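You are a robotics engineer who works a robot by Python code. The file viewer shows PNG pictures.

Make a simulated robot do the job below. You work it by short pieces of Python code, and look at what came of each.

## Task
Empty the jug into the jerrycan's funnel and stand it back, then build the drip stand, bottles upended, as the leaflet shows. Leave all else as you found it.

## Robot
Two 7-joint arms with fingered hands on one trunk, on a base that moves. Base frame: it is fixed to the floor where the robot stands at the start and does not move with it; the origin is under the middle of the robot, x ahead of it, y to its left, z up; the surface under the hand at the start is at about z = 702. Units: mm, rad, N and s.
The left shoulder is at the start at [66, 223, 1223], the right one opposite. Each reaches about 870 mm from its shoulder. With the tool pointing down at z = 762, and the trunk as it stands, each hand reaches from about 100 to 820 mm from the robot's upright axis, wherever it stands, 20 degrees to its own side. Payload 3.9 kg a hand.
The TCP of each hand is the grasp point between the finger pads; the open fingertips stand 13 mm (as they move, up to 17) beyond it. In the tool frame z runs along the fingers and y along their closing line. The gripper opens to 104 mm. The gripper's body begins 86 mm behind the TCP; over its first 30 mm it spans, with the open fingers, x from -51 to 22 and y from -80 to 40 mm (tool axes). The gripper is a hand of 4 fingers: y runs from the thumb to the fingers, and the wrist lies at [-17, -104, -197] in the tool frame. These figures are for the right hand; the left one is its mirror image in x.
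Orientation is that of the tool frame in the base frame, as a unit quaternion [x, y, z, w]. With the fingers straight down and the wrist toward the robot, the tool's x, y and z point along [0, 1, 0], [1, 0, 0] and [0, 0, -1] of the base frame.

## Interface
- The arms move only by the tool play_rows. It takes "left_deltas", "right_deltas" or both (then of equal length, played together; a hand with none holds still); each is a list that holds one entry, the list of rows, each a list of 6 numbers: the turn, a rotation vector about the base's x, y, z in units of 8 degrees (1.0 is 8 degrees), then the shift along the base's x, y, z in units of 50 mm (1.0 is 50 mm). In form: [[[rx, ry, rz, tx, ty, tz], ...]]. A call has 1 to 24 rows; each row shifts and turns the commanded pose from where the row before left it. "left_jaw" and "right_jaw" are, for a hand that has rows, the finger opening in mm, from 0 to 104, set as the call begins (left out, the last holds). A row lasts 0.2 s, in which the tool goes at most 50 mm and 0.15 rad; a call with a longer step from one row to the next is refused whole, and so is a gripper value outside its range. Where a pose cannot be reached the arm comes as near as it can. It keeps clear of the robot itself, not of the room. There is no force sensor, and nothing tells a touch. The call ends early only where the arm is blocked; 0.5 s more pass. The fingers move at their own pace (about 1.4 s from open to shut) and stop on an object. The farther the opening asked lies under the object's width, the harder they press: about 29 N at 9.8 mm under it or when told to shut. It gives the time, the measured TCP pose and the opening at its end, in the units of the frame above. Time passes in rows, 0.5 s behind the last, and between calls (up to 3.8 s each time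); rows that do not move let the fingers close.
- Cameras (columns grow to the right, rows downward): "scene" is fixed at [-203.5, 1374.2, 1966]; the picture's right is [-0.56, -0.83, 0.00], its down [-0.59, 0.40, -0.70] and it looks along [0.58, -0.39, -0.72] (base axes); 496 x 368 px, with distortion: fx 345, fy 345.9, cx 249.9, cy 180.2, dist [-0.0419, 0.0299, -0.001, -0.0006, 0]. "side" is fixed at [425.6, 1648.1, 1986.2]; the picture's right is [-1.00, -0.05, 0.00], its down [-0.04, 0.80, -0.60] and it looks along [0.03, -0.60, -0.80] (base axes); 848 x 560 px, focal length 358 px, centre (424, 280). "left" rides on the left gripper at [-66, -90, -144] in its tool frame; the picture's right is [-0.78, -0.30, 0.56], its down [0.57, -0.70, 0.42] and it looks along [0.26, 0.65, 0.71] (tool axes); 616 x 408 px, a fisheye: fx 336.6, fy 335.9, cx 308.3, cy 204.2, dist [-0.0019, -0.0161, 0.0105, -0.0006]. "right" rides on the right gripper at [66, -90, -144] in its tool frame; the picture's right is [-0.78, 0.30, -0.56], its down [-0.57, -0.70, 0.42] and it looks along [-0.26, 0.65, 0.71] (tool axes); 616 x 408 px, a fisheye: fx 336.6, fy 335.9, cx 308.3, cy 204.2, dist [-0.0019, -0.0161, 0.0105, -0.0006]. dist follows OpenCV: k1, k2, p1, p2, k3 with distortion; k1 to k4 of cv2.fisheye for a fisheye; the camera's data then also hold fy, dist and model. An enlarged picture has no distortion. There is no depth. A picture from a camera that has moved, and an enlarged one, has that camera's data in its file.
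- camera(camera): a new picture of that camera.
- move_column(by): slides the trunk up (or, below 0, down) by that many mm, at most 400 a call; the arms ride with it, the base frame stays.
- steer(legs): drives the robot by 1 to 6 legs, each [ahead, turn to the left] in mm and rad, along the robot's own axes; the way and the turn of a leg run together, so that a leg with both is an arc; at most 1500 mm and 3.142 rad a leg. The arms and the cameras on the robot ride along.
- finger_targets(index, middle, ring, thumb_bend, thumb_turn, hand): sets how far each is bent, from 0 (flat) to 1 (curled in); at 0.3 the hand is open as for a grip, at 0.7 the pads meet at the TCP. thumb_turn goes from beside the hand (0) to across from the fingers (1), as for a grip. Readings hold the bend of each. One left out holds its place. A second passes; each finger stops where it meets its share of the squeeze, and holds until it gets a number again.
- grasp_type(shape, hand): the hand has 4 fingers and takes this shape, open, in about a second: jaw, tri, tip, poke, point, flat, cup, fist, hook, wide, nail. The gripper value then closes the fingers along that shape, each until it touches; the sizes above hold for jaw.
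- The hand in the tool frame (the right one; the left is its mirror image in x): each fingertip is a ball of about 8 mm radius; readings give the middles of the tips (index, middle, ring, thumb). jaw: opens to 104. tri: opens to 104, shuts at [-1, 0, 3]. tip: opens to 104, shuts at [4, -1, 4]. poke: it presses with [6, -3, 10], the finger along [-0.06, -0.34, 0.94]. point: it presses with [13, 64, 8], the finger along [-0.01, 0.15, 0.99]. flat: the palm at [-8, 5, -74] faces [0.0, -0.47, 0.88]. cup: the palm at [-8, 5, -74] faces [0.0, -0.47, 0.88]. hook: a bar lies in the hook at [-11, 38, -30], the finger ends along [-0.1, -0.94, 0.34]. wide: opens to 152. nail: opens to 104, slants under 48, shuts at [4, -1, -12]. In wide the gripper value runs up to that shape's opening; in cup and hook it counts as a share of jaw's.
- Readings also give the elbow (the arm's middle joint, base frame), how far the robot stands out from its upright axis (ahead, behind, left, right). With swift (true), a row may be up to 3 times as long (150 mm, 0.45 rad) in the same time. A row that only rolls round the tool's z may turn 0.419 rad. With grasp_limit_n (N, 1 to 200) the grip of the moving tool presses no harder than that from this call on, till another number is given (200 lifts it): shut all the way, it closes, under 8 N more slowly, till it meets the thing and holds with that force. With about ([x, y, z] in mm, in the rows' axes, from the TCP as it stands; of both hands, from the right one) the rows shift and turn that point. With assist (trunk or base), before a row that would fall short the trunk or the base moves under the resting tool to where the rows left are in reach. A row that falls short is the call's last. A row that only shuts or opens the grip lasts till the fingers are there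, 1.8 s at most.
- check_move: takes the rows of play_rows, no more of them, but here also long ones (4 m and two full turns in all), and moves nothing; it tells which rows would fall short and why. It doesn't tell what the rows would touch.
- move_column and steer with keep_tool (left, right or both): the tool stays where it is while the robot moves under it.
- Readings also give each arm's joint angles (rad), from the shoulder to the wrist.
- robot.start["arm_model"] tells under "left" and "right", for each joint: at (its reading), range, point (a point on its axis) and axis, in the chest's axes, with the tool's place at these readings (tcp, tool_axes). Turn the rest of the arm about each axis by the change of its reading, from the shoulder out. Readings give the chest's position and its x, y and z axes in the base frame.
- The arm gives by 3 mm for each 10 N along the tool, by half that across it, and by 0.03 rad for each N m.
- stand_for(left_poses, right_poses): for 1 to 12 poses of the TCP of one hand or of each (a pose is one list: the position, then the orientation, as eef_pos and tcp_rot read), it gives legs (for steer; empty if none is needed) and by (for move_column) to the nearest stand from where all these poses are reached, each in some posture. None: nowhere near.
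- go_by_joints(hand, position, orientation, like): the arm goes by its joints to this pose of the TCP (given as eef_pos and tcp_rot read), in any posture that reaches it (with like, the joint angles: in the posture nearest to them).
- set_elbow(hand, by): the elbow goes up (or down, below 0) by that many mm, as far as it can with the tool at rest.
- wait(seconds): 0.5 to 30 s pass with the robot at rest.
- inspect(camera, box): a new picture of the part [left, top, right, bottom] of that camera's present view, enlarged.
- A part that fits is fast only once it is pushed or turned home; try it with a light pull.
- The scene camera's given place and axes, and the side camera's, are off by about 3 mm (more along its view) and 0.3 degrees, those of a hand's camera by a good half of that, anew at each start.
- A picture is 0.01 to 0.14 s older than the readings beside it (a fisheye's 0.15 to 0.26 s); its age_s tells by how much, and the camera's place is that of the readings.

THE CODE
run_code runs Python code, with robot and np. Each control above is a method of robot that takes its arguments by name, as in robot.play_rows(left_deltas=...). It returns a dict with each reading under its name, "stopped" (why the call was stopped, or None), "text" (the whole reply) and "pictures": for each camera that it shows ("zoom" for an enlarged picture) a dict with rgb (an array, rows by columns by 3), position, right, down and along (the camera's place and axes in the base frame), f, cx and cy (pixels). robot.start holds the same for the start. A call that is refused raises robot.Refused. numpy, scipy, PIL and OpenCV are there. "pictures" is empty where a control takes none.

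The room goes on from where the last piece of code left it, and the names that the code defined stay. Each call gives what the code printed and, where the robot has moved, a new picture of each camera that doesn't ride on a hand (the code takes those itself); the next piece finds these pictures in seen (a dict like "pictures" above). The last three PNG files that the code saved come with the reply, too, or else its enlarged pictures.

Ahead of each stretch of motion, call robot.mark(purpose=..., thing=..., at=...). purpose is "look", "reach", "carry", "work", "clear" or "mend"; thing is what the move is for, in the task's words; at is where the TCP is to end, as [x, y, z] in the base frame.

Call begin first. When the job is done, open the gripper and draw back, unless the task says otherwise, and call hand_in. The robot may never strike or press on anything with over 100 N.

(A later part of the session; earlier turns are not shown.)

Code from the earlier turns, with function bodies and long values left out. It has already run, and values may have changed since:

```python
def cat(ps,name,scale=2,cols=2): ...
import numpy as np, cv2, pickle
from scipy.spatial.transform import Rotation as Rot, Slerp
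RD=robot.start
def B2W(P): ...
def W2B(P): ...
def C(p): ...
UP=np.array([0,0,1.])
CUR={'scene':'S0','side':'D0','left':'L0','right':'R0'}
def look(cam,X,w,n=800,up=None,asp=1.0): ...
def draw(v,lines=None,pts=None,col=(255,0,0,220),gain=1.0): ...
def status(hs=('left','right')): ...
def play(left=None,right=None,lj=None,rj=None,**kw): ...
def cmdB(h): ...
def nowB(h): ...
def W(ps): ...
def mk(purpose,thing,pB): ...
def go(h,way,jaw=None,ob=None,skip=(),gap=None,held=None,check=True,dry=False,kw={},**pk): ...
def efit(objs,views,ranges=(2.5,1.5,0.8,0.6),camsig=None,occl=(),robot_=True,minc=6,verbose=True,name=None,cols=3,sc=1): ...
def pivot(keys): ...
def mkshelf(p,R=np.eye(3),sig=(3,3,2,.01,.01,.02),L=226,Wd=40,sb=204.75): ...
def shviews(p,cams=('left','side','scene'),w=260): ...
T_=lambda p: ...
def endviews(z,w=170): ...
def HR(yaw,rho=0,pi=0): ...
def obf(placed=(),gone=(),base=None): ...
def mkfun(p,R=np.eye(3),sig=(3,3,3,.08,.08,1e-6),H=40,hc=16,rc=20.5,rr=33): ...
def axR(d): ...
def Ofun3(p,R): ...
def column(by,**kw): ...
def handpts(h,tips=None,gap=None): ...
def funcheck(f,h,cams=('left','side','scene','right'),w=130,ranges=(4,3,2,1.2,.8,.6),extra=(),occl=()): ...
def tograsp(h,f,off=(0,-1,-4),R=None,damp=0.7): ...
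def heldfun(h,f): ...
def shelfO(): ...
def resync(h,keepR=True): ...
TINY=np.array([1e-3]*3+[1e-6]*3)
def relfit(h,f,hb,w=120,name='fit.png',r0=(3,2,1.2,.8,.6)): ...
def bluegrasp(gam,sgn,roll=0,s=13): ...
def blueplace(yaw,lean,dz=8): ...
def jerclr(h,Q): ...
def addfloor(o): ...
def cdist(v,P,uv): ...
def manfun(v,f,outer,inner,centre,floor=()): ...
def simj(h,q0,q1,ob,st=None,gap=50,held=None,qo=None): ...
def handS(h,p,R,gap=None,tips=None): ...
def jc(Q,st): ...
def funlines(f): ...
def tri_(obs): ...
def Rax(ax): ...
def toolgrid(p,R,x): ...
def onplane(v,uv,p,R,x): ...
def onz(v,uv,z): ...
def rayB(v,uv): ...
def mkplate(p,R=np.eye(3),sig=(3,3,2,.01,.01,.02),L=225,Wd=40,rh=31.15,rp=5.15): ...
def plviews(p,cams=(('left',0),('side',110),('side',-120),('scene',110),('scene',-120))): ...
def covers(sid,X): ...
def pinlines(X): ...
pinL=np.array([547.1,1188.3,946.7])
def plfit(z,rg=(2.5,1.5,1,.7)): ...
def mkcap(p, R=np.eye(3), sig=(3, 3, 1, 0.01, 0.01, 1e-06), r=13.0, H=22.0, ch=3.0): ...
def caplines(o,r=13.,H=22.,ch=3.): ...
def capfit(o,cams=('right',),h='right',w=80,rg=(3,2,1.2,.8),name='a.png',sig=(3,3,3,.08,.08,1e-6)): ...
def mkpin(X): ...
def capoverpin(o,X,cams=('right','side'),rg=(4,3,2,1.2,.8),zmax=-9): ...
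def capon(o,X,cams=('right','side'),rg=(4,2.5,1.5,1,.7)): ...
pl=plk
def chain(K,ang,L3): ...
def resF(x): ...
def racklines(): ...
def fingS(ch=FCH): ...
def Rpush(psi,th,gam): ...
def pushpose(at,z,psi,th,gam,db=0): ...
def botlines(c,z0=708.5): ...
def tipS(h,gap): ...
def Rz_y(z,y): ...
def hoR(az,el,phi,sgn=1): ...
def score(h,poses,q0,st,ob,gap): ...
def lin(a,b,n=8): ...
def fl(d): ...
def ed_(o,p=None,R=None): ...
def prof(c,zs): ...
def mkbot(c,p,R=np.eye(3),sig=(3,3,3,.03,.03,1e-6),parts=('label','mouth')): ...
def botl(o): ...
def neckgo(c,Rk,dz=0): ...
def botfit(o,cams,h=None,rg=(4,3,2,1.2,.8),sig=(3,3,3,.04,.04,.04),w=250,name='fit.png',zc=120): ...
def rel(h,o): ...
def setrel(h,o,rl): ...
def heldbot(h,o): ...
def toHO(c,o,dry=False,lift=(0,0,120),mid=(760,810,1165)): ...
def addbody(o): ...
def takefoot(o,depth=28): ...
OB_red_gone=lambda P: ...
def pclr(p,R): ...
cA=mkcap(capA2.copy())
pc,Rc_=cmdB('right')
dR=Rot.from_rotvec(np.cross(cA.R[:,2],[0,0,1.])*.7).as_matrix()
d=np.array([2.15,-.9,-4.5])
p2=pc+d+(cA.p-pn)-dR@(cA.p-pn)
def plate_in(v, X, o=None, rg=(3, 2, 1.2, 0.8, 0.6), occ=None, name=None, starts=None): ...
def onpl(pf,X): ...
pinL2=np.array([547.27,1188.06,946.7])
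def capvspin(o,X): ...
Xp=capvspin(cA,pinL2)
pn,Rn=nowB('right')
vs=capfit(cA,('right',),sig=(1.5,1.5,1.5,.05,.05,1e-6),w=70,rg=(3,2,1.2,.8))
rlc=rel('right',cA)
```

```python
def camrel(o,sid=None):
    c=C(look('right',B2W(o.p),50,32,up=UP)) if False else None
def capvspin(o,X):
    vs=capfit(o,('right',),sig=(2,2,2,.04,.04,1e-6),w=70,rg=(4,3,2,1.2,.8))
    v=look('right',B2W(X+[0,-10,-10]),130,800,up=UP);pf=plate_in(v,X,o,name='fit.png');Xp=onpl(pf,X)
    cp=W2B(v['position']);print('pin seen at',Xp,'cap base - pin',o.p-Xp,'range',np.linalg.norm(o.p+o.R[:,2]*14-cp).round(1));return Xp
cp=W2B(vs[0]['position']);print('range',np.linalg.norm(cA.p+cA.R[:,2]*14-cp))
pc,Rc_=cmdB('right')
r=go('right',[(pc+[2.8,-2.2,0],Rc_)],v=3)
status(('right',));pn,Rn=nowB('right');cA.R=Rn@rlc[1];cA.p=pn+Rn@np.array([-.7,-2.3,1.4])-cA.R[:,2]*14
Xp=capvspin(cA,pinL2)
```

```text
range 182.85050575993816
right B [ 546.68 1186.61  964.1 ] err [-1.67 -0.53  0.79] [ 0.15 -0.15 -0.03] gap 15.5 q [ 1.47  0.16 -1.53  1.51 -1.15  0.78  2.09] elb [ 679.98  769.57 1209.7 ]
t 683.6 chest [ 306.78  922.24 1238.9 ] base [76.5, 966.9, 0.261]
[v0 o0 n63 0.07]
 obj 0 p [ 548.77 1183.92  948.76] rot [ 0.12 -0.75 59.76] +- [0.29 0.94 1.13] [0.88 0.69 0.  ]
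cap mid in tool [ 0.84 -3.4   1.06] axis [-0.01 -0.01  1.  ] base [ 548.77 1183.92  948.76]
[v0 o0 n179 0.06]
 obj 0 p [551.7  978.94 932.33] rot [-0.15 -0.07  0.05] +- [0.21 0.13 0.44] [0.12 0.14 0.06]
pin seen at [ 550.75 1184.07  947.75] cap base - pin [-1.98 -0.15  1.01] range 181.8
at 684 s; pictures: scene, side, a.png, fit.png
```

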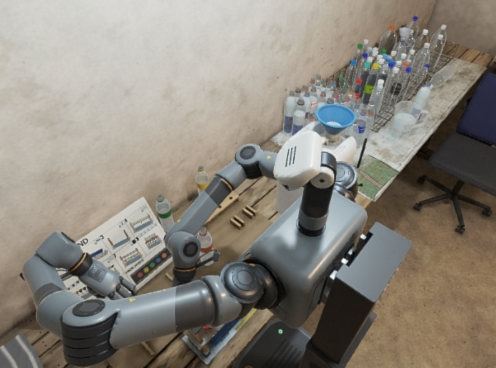

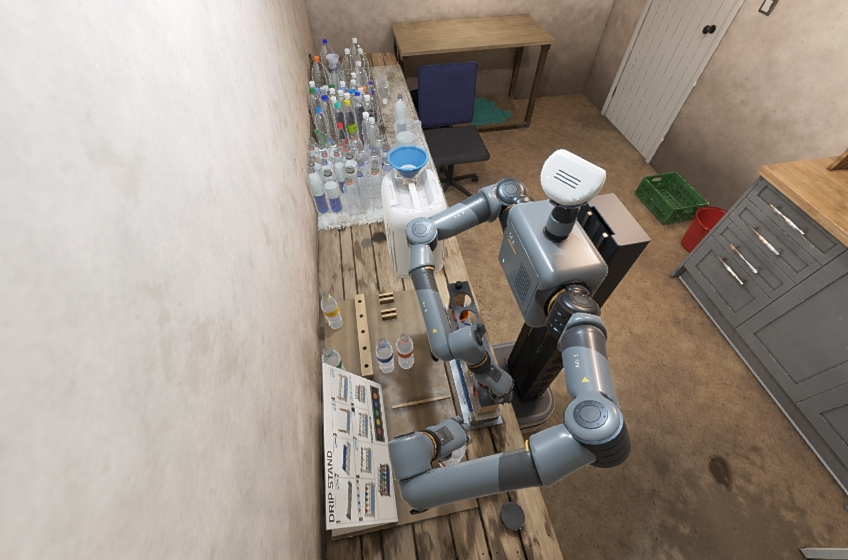

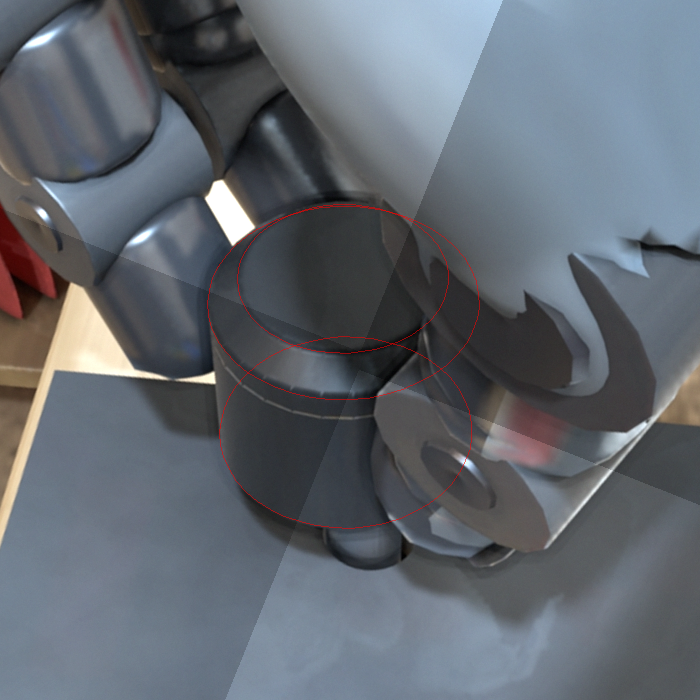

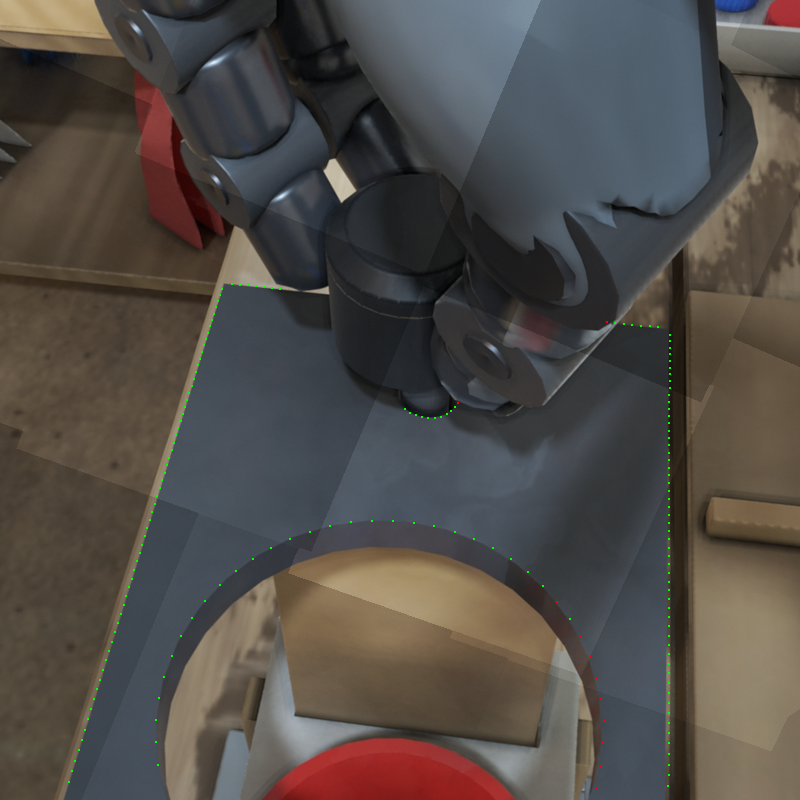

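```python
CUR.clear();Xp=capvspin(cA,pinL2)
v=look('side',B2W(pinL+[0,0,0]),70,800,up=UP)
o2=mkcap(pinL2+(cA.p-Xp),cA.R)
cat([draw(v,None,gain=2.2),draw(v,caplines(o2),gain=2.2,col=(255,0,0,120))],'b.png',1,2)
```

```text
[v0 o0 n64 0.12]
 obj 0 p [ 548.92 1183.36  949.52] rot [ 0.2  -0.75 59.76] +- [0.28 0.87 1.03] [0.98 0.75 0.  ]
cap mid in tool [ 1.06 -3.87  0.25] axis [-0.01 -0.01  1.  ] base [ 548.92 1183.36  949.52]
[v0 o0 n179 0.06]
 obj 0 p [551.76 978.84 932.57] rot [-0.17 -0.07  0.05] +- [0.2  0.12 0.41] [0.12 0.14 0.06]
pin seen at [ 550.78 1184.04  947.81] cap base - pin [-1.86 -0.68  1.7 ] range 180.8
at 684 s; pictures: a.png, fit.png, b.png
```

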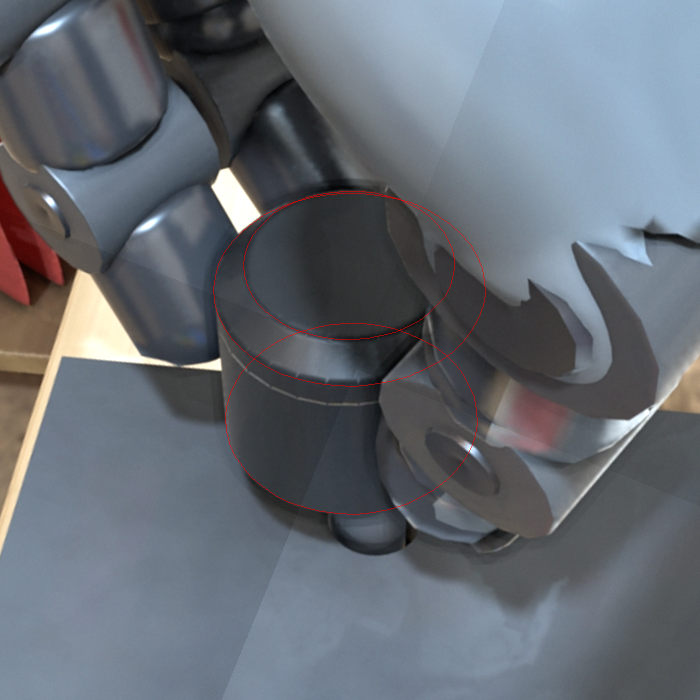

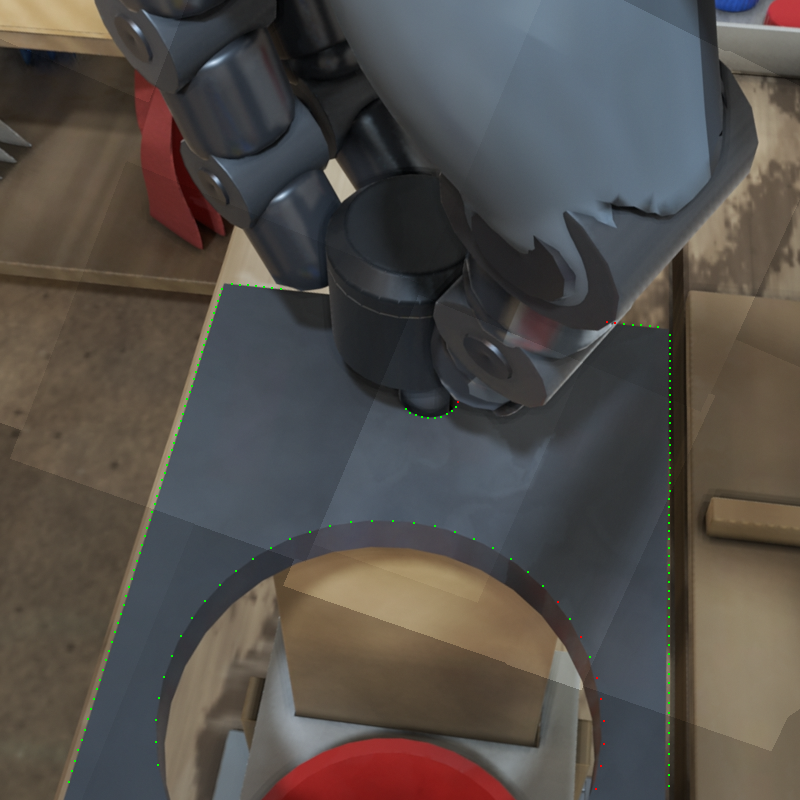

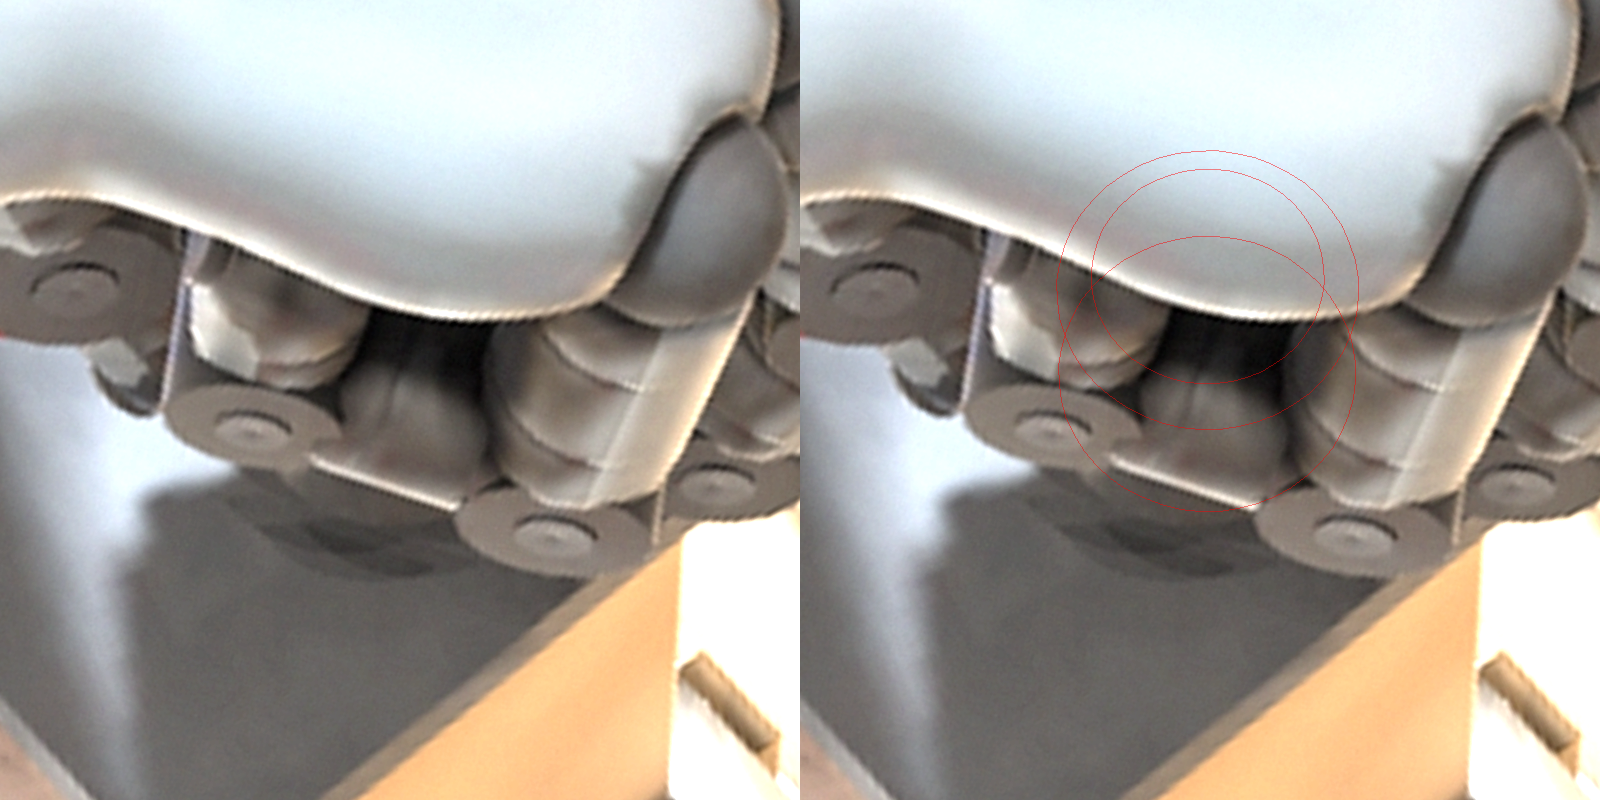

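```python
pc,Rc_=cmdB('right')
mk('work','cap',pc+[2,0,-20])
ps=[(pc+[2.0,0,0],Rc_),(pc+[2.0,0,-1],Rc_),(pc+[2.0,0,-3],Rc_),(pc+[2.0,0,-5.5],Rc_),(pc+[2.0,0,-8],Rc_)]
r=play(right=W(ps))
status(('right',));print(RD['right_fingertips'])
pn,Rn=nowB('right');cA.R=Rn@rlc[1];cA.p=pn+Rn@np.array([-.2,-2.6,1.2])-cA.R[:,2]*14
Xp=capvspin(cA,pinL2)
```

```text
right B [ 549.55 1184.86  954.8 ] err [-0.81 -2.27 -0.51] [ 0.12 -0.04 -0.02] gap 15.5 q [ 1.46  0.15 -1.54  1.49 -1.15  0.78  2.07] elb [ 678.09  769.42 1205.2 ]
t 684.9 chest [ 306.63  922.07 1239.7 ] base [76.5, 966.9, 0.261]
[[7.7, 14.7, 4.4], [-11.0, 14.5, 3.8], [-30.0, -4.0, -64.0], [0.0, -18.8, 3.5]]
[v0 o0 n61 0.07]
 obj 0 p [ 551.66 1183.8   940.21] rot [ 0.59 -0.31 59.76] +- [0.29 0.86 1.05] [0.91 0.78 0.  ]
cap mid in tool [-0.5  -2.41  0.51] axis [ 0.   -0.01  1.  ] base [ 551.66 1183.8   940.21]
[v0 o0 n163 0.02]
 obj 0 p [551.23 980.63 927.56] rot [ 0.01 -0.1  -0.09] +- [0.16 0.1  0.36] [0.11 0.14 0.05]
pin seen at [ 550.73 1185.71  943.46] cap base - pin [ 0.93 -1.91 -3.26] range 179.7
at 685 s; pictures: scene, side, a.png, fit.png
```

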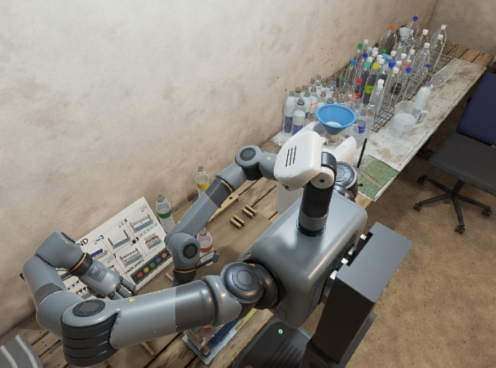

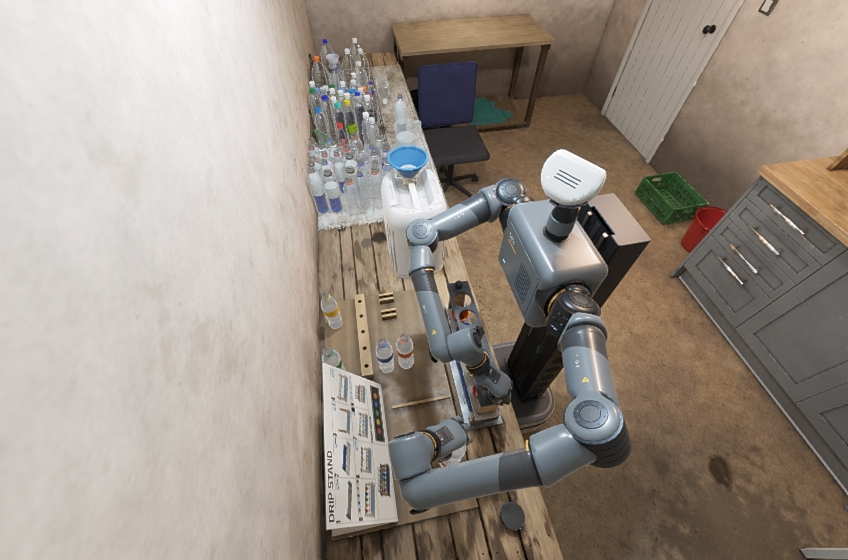

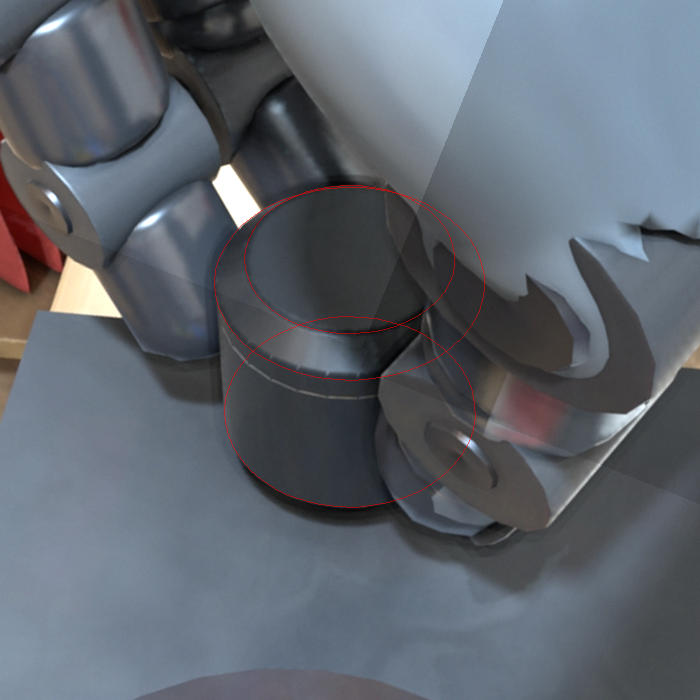

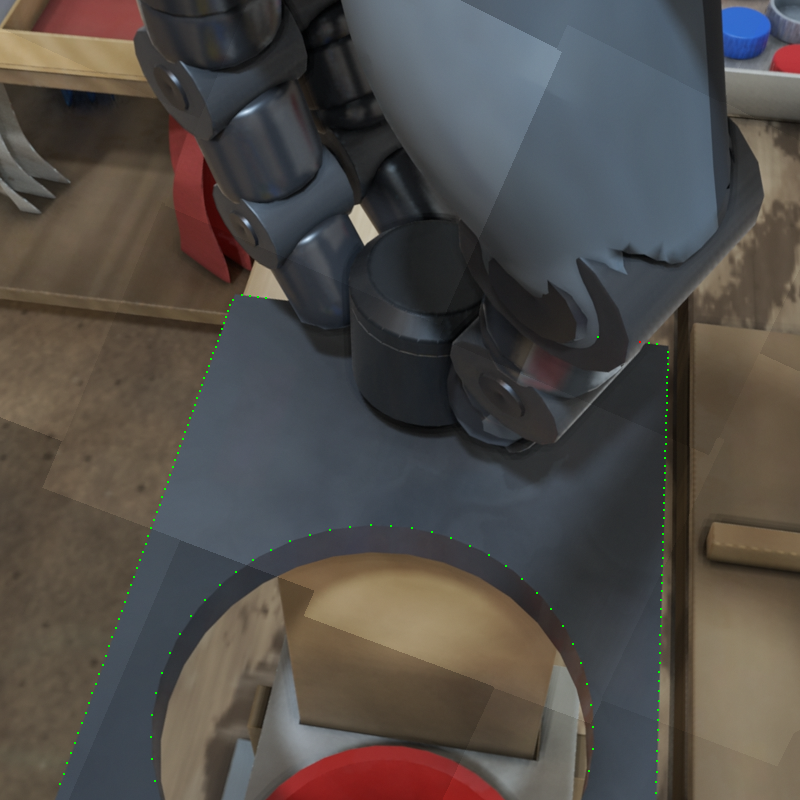

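```python
pc,Rc_=cmdB('right')
ps=[(pc+[-.3,.3,-z],Rc_) for z in (0,2,4.5,7,9,10.5,12)]
r=play(right=W(ps),grasp_limit_n=20)
status(('right',));print(RD['right_fingertips'])
pn,Rn=nowB('right');cA.R=Rn@rlc[1];cA.p=pn+Rn@np.array([-.2,-2.6,1.2])-cA.R[:,2]*14
Xp=capvspin(cA,pinL2)
```

```text
right B [ 548.16 1186.34  946.9 ] err [-1.89 -1.09  3.59] [ 0.27 -0.1  -0.28] gap 15.2 q [ 1.44  0.15 -1.55  1.49 -1.16  0.76  2.07] elb [ 678.72  769.06 1203.1 ]
t 686.8 chest [ 306.54  921.69 1239.8 ] base [76.5, 966.9, 0.261]
[[8.0, 14.3, 3.7], [-11.0, 14.5, 3.8], [-30.0, -4.0, -64.0], [0.5, -18.4, 1.9]]
[v0 o0 n61 0.07]
 obj 0 p [ 550.45 1184.02  932.64] rot [-0.43  0.16 59.51] +- [0.27 0.92 1.12] [0.95 0.66 0.  ]
cap mid in tool [ 0.07 -3.18  0.06] axis [-0.    0.01  1.  ] base [ 550.45 1184.02  932.64]
[v0 o0 n159 0.02]
 obj 0 p [550.67 980.63 930.11] rot [ 0.   -0.08 -0.06] +- [0.16 0.11 0.37] [0.12 0.16 0.05]
pin seen at [ 550.07 1185.72  946.  ] cap base - pin [  0.38  -1.7  -13.36] range 180.0
at 687 s; pictures: scene, side, a.png, fit.png
```

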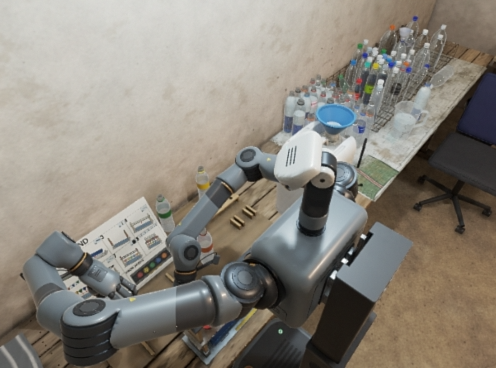

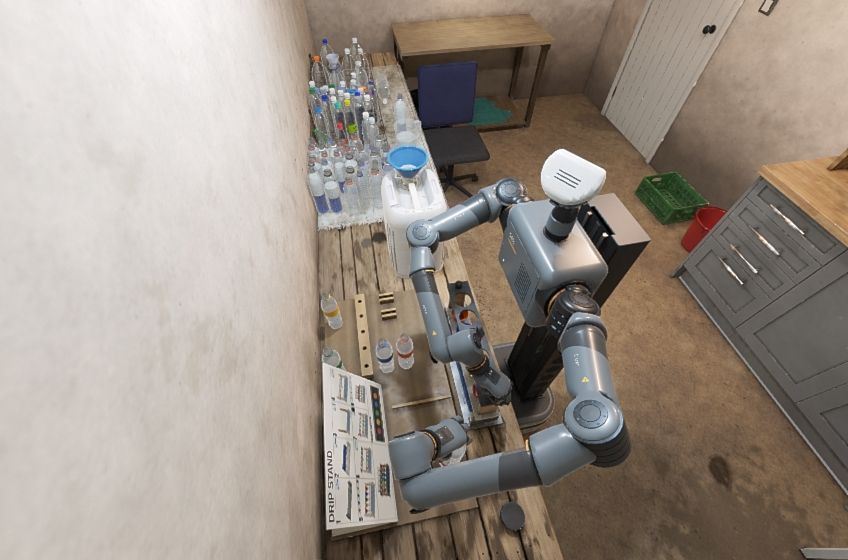

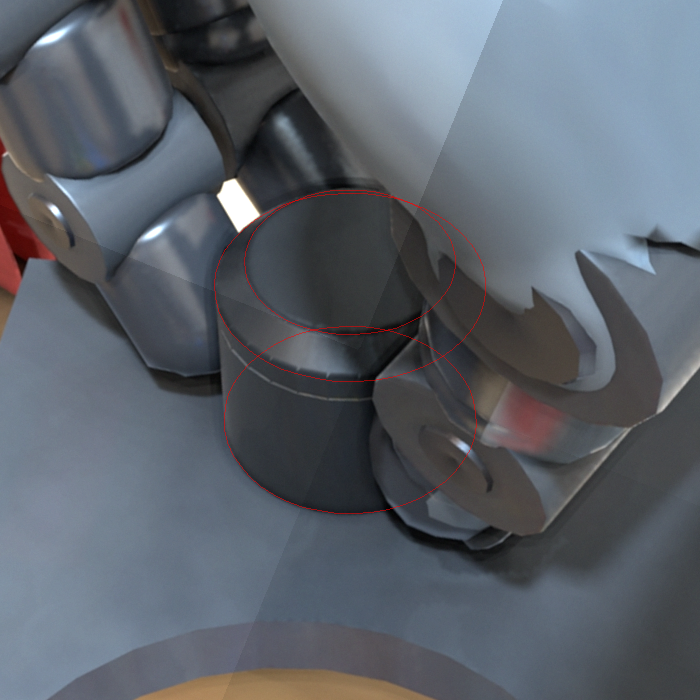

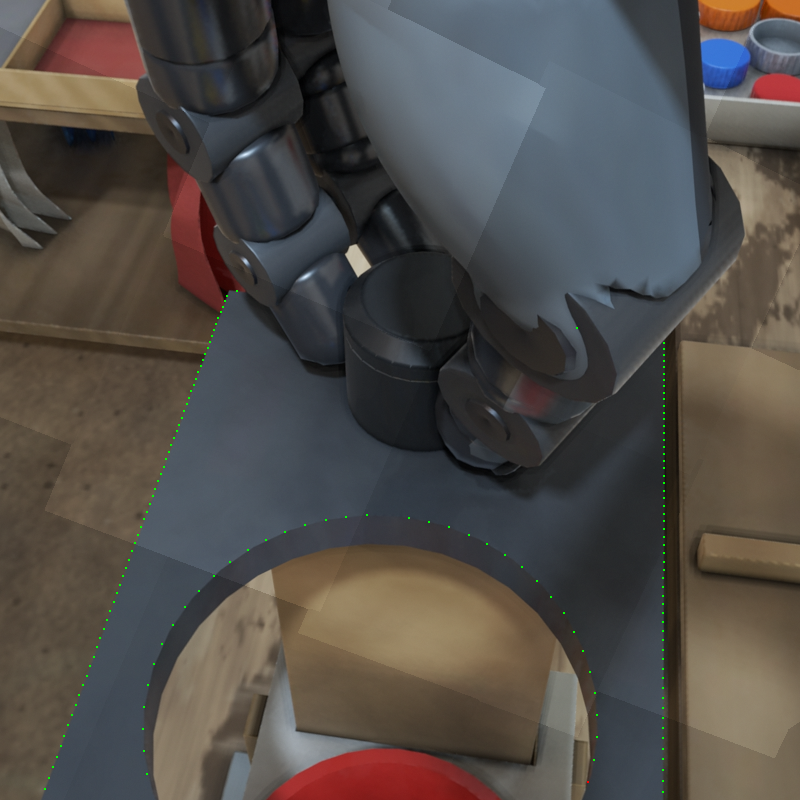

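```python
pc,Rc_=cmdB('right');z0c=pc.copy()
r=play(right=W([(pc+[0,0,-1.2],Rc_),(pc+[0,0,-2],Rc_),(pc+[0,0,-2],Rc_)]))
status(('right',))
pn,Rn=nowB('right');Xp=capvspin(cA,pinL2);dpress=cA.p-Xp
vs0=look('side',B2W(pinL+[0,10,-30]),150,700,up=UP)
r=play(right=W([(pc+[0,0,z],Rc_) for z in (1,4,6,7.5)]))
status(('right',));print(RD['right_fingertips'])
cA.p=cA.p+[0,0,2];Xp=capvspin(cA,pinL2)
vs1=look('side',B2W(pinL+[0,10,-30]),150,700,up=UP)
cat([draw(vs0,None,gain=1.4),draw(vs1,None,gain=1.4)],'b.png',1,2)
```

```text
right B [ 549.13 1186.1   946.8 ] err [-0.92 -1.33  5.49] [ 0.37 -0.07 -0.18] gap 15.2 q [ 1.44  0.15 -1.55  1.48 -1.15  0.76  2.06] elb [ 680.12  770.98 1200.5 ]
t 687.6 chest [ 307.05  921.25 1238.3 ] base [76.5, 966.9, 0.261]
[v0 o0 n62 0.06]
 obj 0 p [ 550.77 1183.35  933.45] rot [-0.67  0.21 59.51] +- [0.27 0.89 1.1 ] [0.92 0.67 0.  ]
cap mid in tool [ 0.7  -2.89 -0.91] axis [-0.    0.01  1.  ] base [ 550.77 1183.35  933.45]
[v0 o0 n160 0.02]
 obj 0 p [550.79 980.88 930.  ] rot [-0.   -0.07 -0.05] +- [0.16 0.11 0.39] [0.12 0.16 0.05]
pin seen at [ 550.15 1185.98  945.85] cap base - pin [  0.62  -2.63 -12.4 ] range 178.6
right B [ 549.04 1185.3   948.3 ] err [-1.02 -2.13 -2.51] [ 0.12 -0.03 -0.18] gap 15.2 q [ 1.45  0.15 -1.55  1.49 -1.15  0.77  2.07] elb [ 681.51  770.74 1203.6 ]
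t 688.9 chest [ 307.17  922.56 1238.8 ] base [76.5, 966.9, 0.261]
[[8.0, 14.3, 3.7], [-11.0, 14.5, 3.8], [-30.0, -4.0, -64.0], [0.5, -18.4, 1.9]]
[v0 o0 n58 0.07]
 obj 0 p [ 551.49 1182.82  935.77] rot [-0.2   0.13 59.51] +- [0.28 0.9  1.1 ] [0.96 0.73 0.  ]
cap mid in tool [-0.09 -3.36 -1.67] axis [0. 0. 1.] base [ 551.49 1182.82  935.77]
[v0 o0 n160 0.02]
 obj 0 p [551.06 980.87 931.62] rot [ 0.07 -0.08 -0.13] +- [0.19 0.12 0.44] [0.13 0.17 0.06]
pin seen at [ 550.75 1185.9   947.78] cap base - pin [  0.74  -3.08 -12.01] range 179.0
at 689 s; pictures: scene, side, a.png, fit.png, b.png
```

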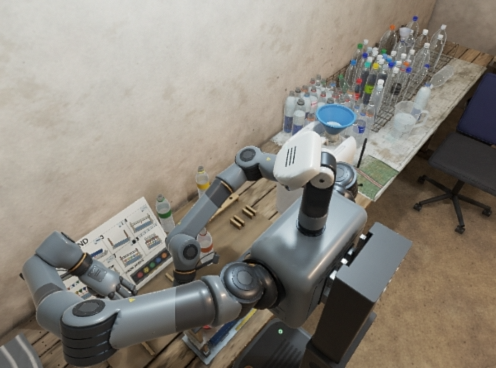

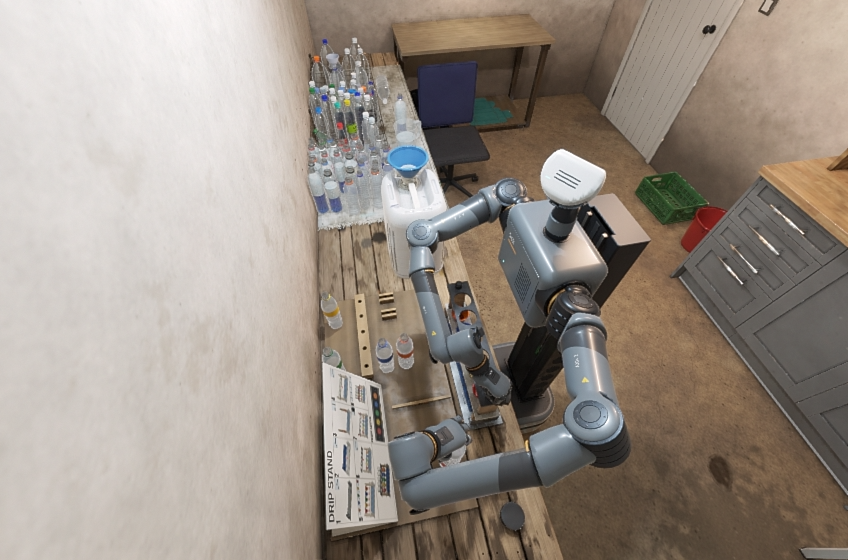

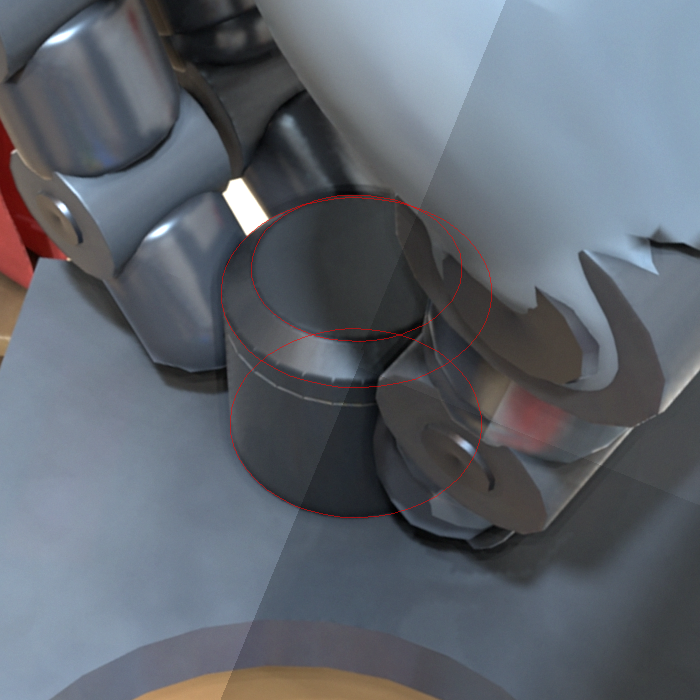

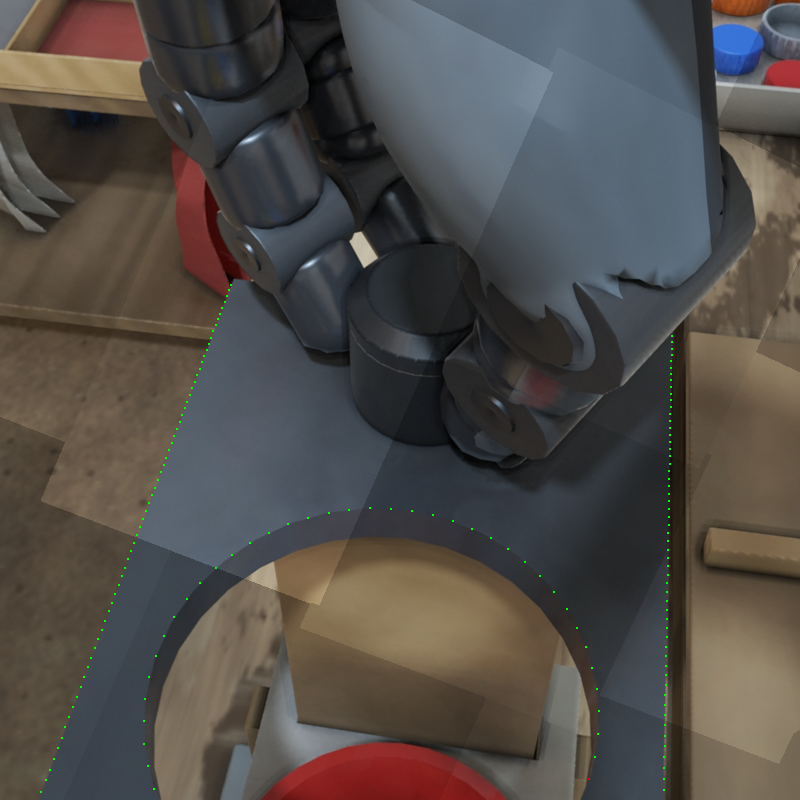

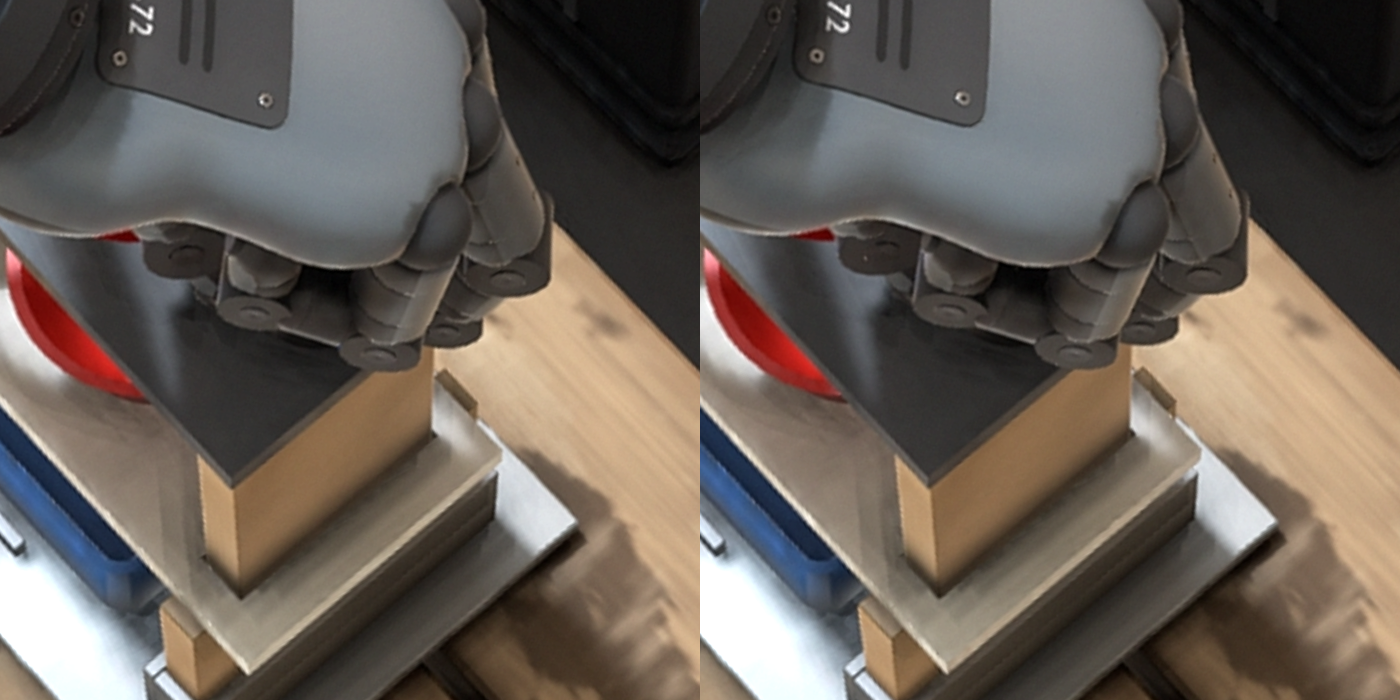

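```python
pc,Rc_=cmdB('right')
r=play(right=W([(pc+[0,0,z],Rc_) for z in (1.3,2.5)]))
status(('right',));print(RD['right_fingertips'])
cA.p=cA.p+[0,0,1.5];Xp=capvspin(cA,pinL2)
vs2=look('side',B2W(pinL+[0,10,-30]),150,700,up=UP)
a=vs0['rgb'].astype(float);b=vs2['rgb'].astype(float)
cat([draw(vs2,None,gain=1.4),np.clip(128+3*(b-a),0,255).astype(np.uint8)],'b.png',1,2)
```

```text
right B [ 548.82 1187.72  953.3 ] err [-1.24  0.29 -0.01] [ 0.12 -0.03 -0.18] gap 14.7 q [ 1.46  0.15 -1.54  1.49 -1.15  0.77  2.07] elb [ 682.13  771.61 1204.5 ]
t 689.5 chest [ 307.17  922.56 1238.8 ] base [76.5, 966.9, 0.261]
[[7.8, 15.0, 3.8], [-11.0, 14.5, 3.8], [-30.0, -4.0, -64.0], [0.5, -18.4, 1.9]]
[v0 o0 n64 0.04]
 obj 0 p [ 551.   1182.7   938.58] rot [-0.9   0.34 59.51] +- [0.26 0.83 1.03] [0.87 0.65 0.  ]
cap mid in tool [ 2.07 -4.89  0.21] axis [-0.    0.02  1.  ] base [ 551.   1182.7   938.58]
[v0 o0 n165 0.03]
 obj 0 p [551.51 979.71 935.58] rot [ 0.11 -0.06  0.06] +- [0.19 0.11 0.42] [0.13 0.16 0.06]
pin seen at [ 550.49 1184.75  951.87] cap base - pin [  0.51  -2.05 -13.3 ] range 180.6
at 690 s; pictures: scene, side, a.png, fit.png, b.png
```

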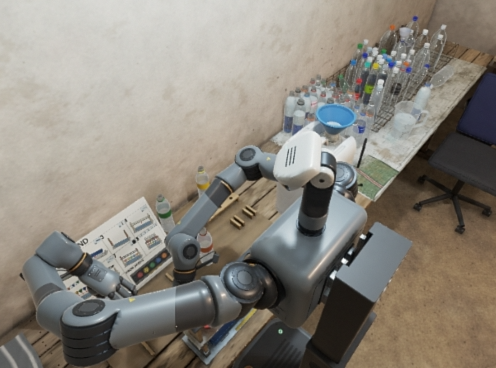

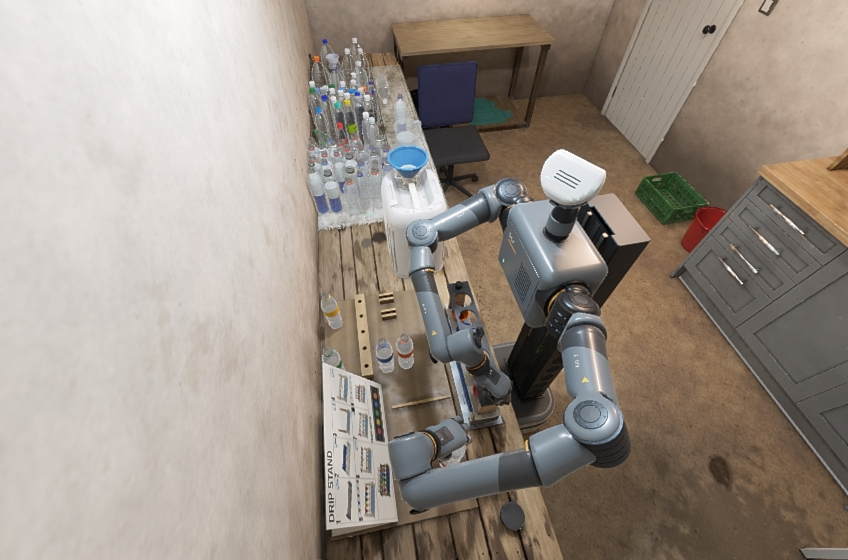

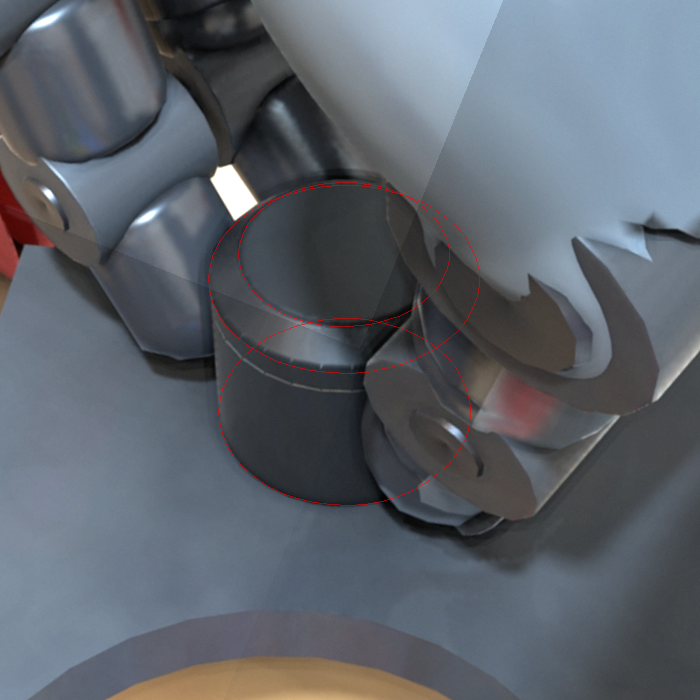

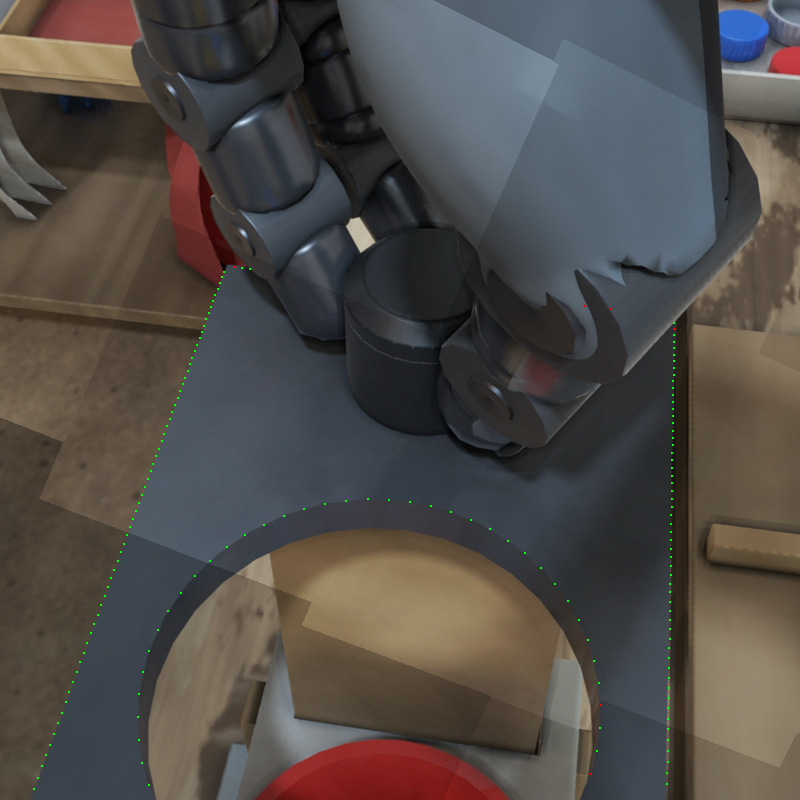

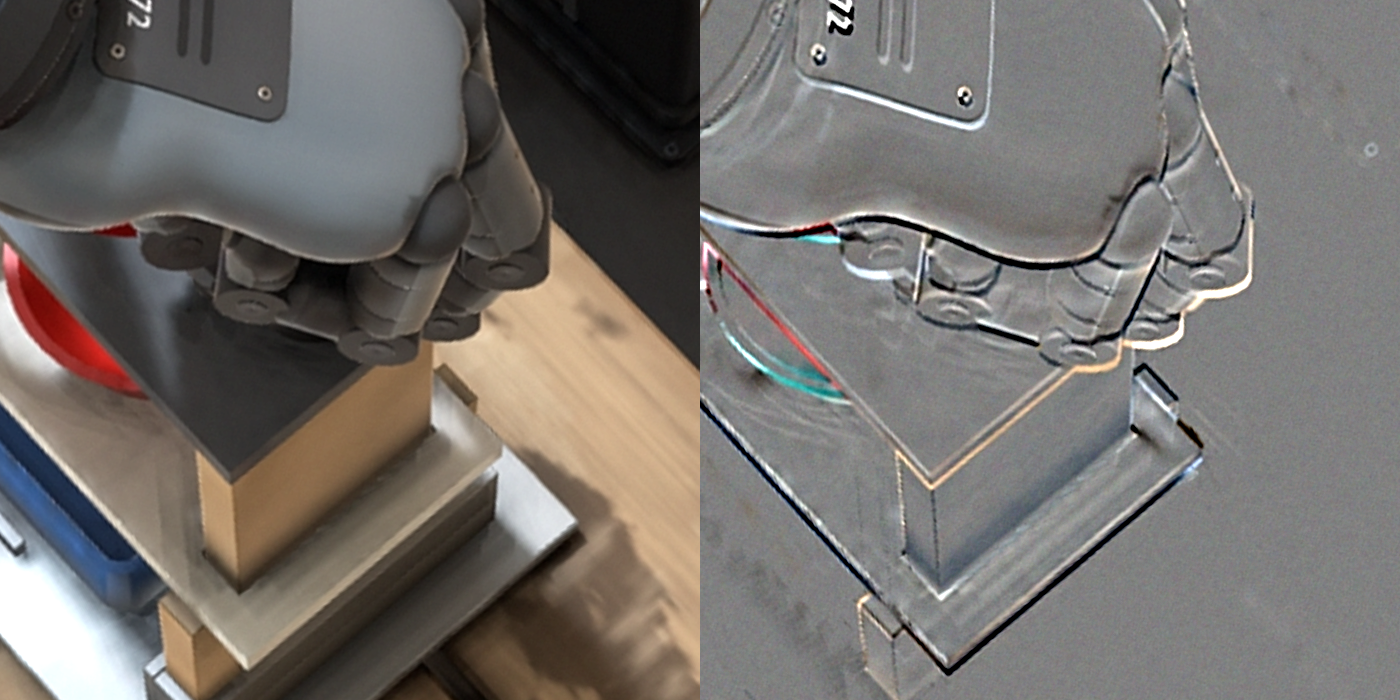

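```python
pc,Rc_=cmdB('right')
r=play(right=W([(pc+[0,0,-z],Rc_) for z in (2.5,5,7.5,9,9)]))
status(('right',))
vs3=look('side',B2W(pinL+[0,10,-30]),150,700,up=UP)
b=vs3['rgb'].astype(float)
cat([draw(vs3,None,gain=1.4),np.clip(128+3*(b-a),0,255).astype(np.uint8)],'b.png',1,2)
```

```text
right B [ 548.67 1186.32  947.  ] err [-1.39 -1.11  2.69] [ 0.16 -0.13 -0.29] gap 16.2 q [ 1.45  0.15 -1.55  1.48 -1.15  0.76  2.06] elb [ 679.39  772.6  1201.3 ]
t 691.0 chest [ 306.66  922.17 1238.8 ] base [76.5, 966.9, 0.261]
at 691 s; pictures: scene, side, b.png
```

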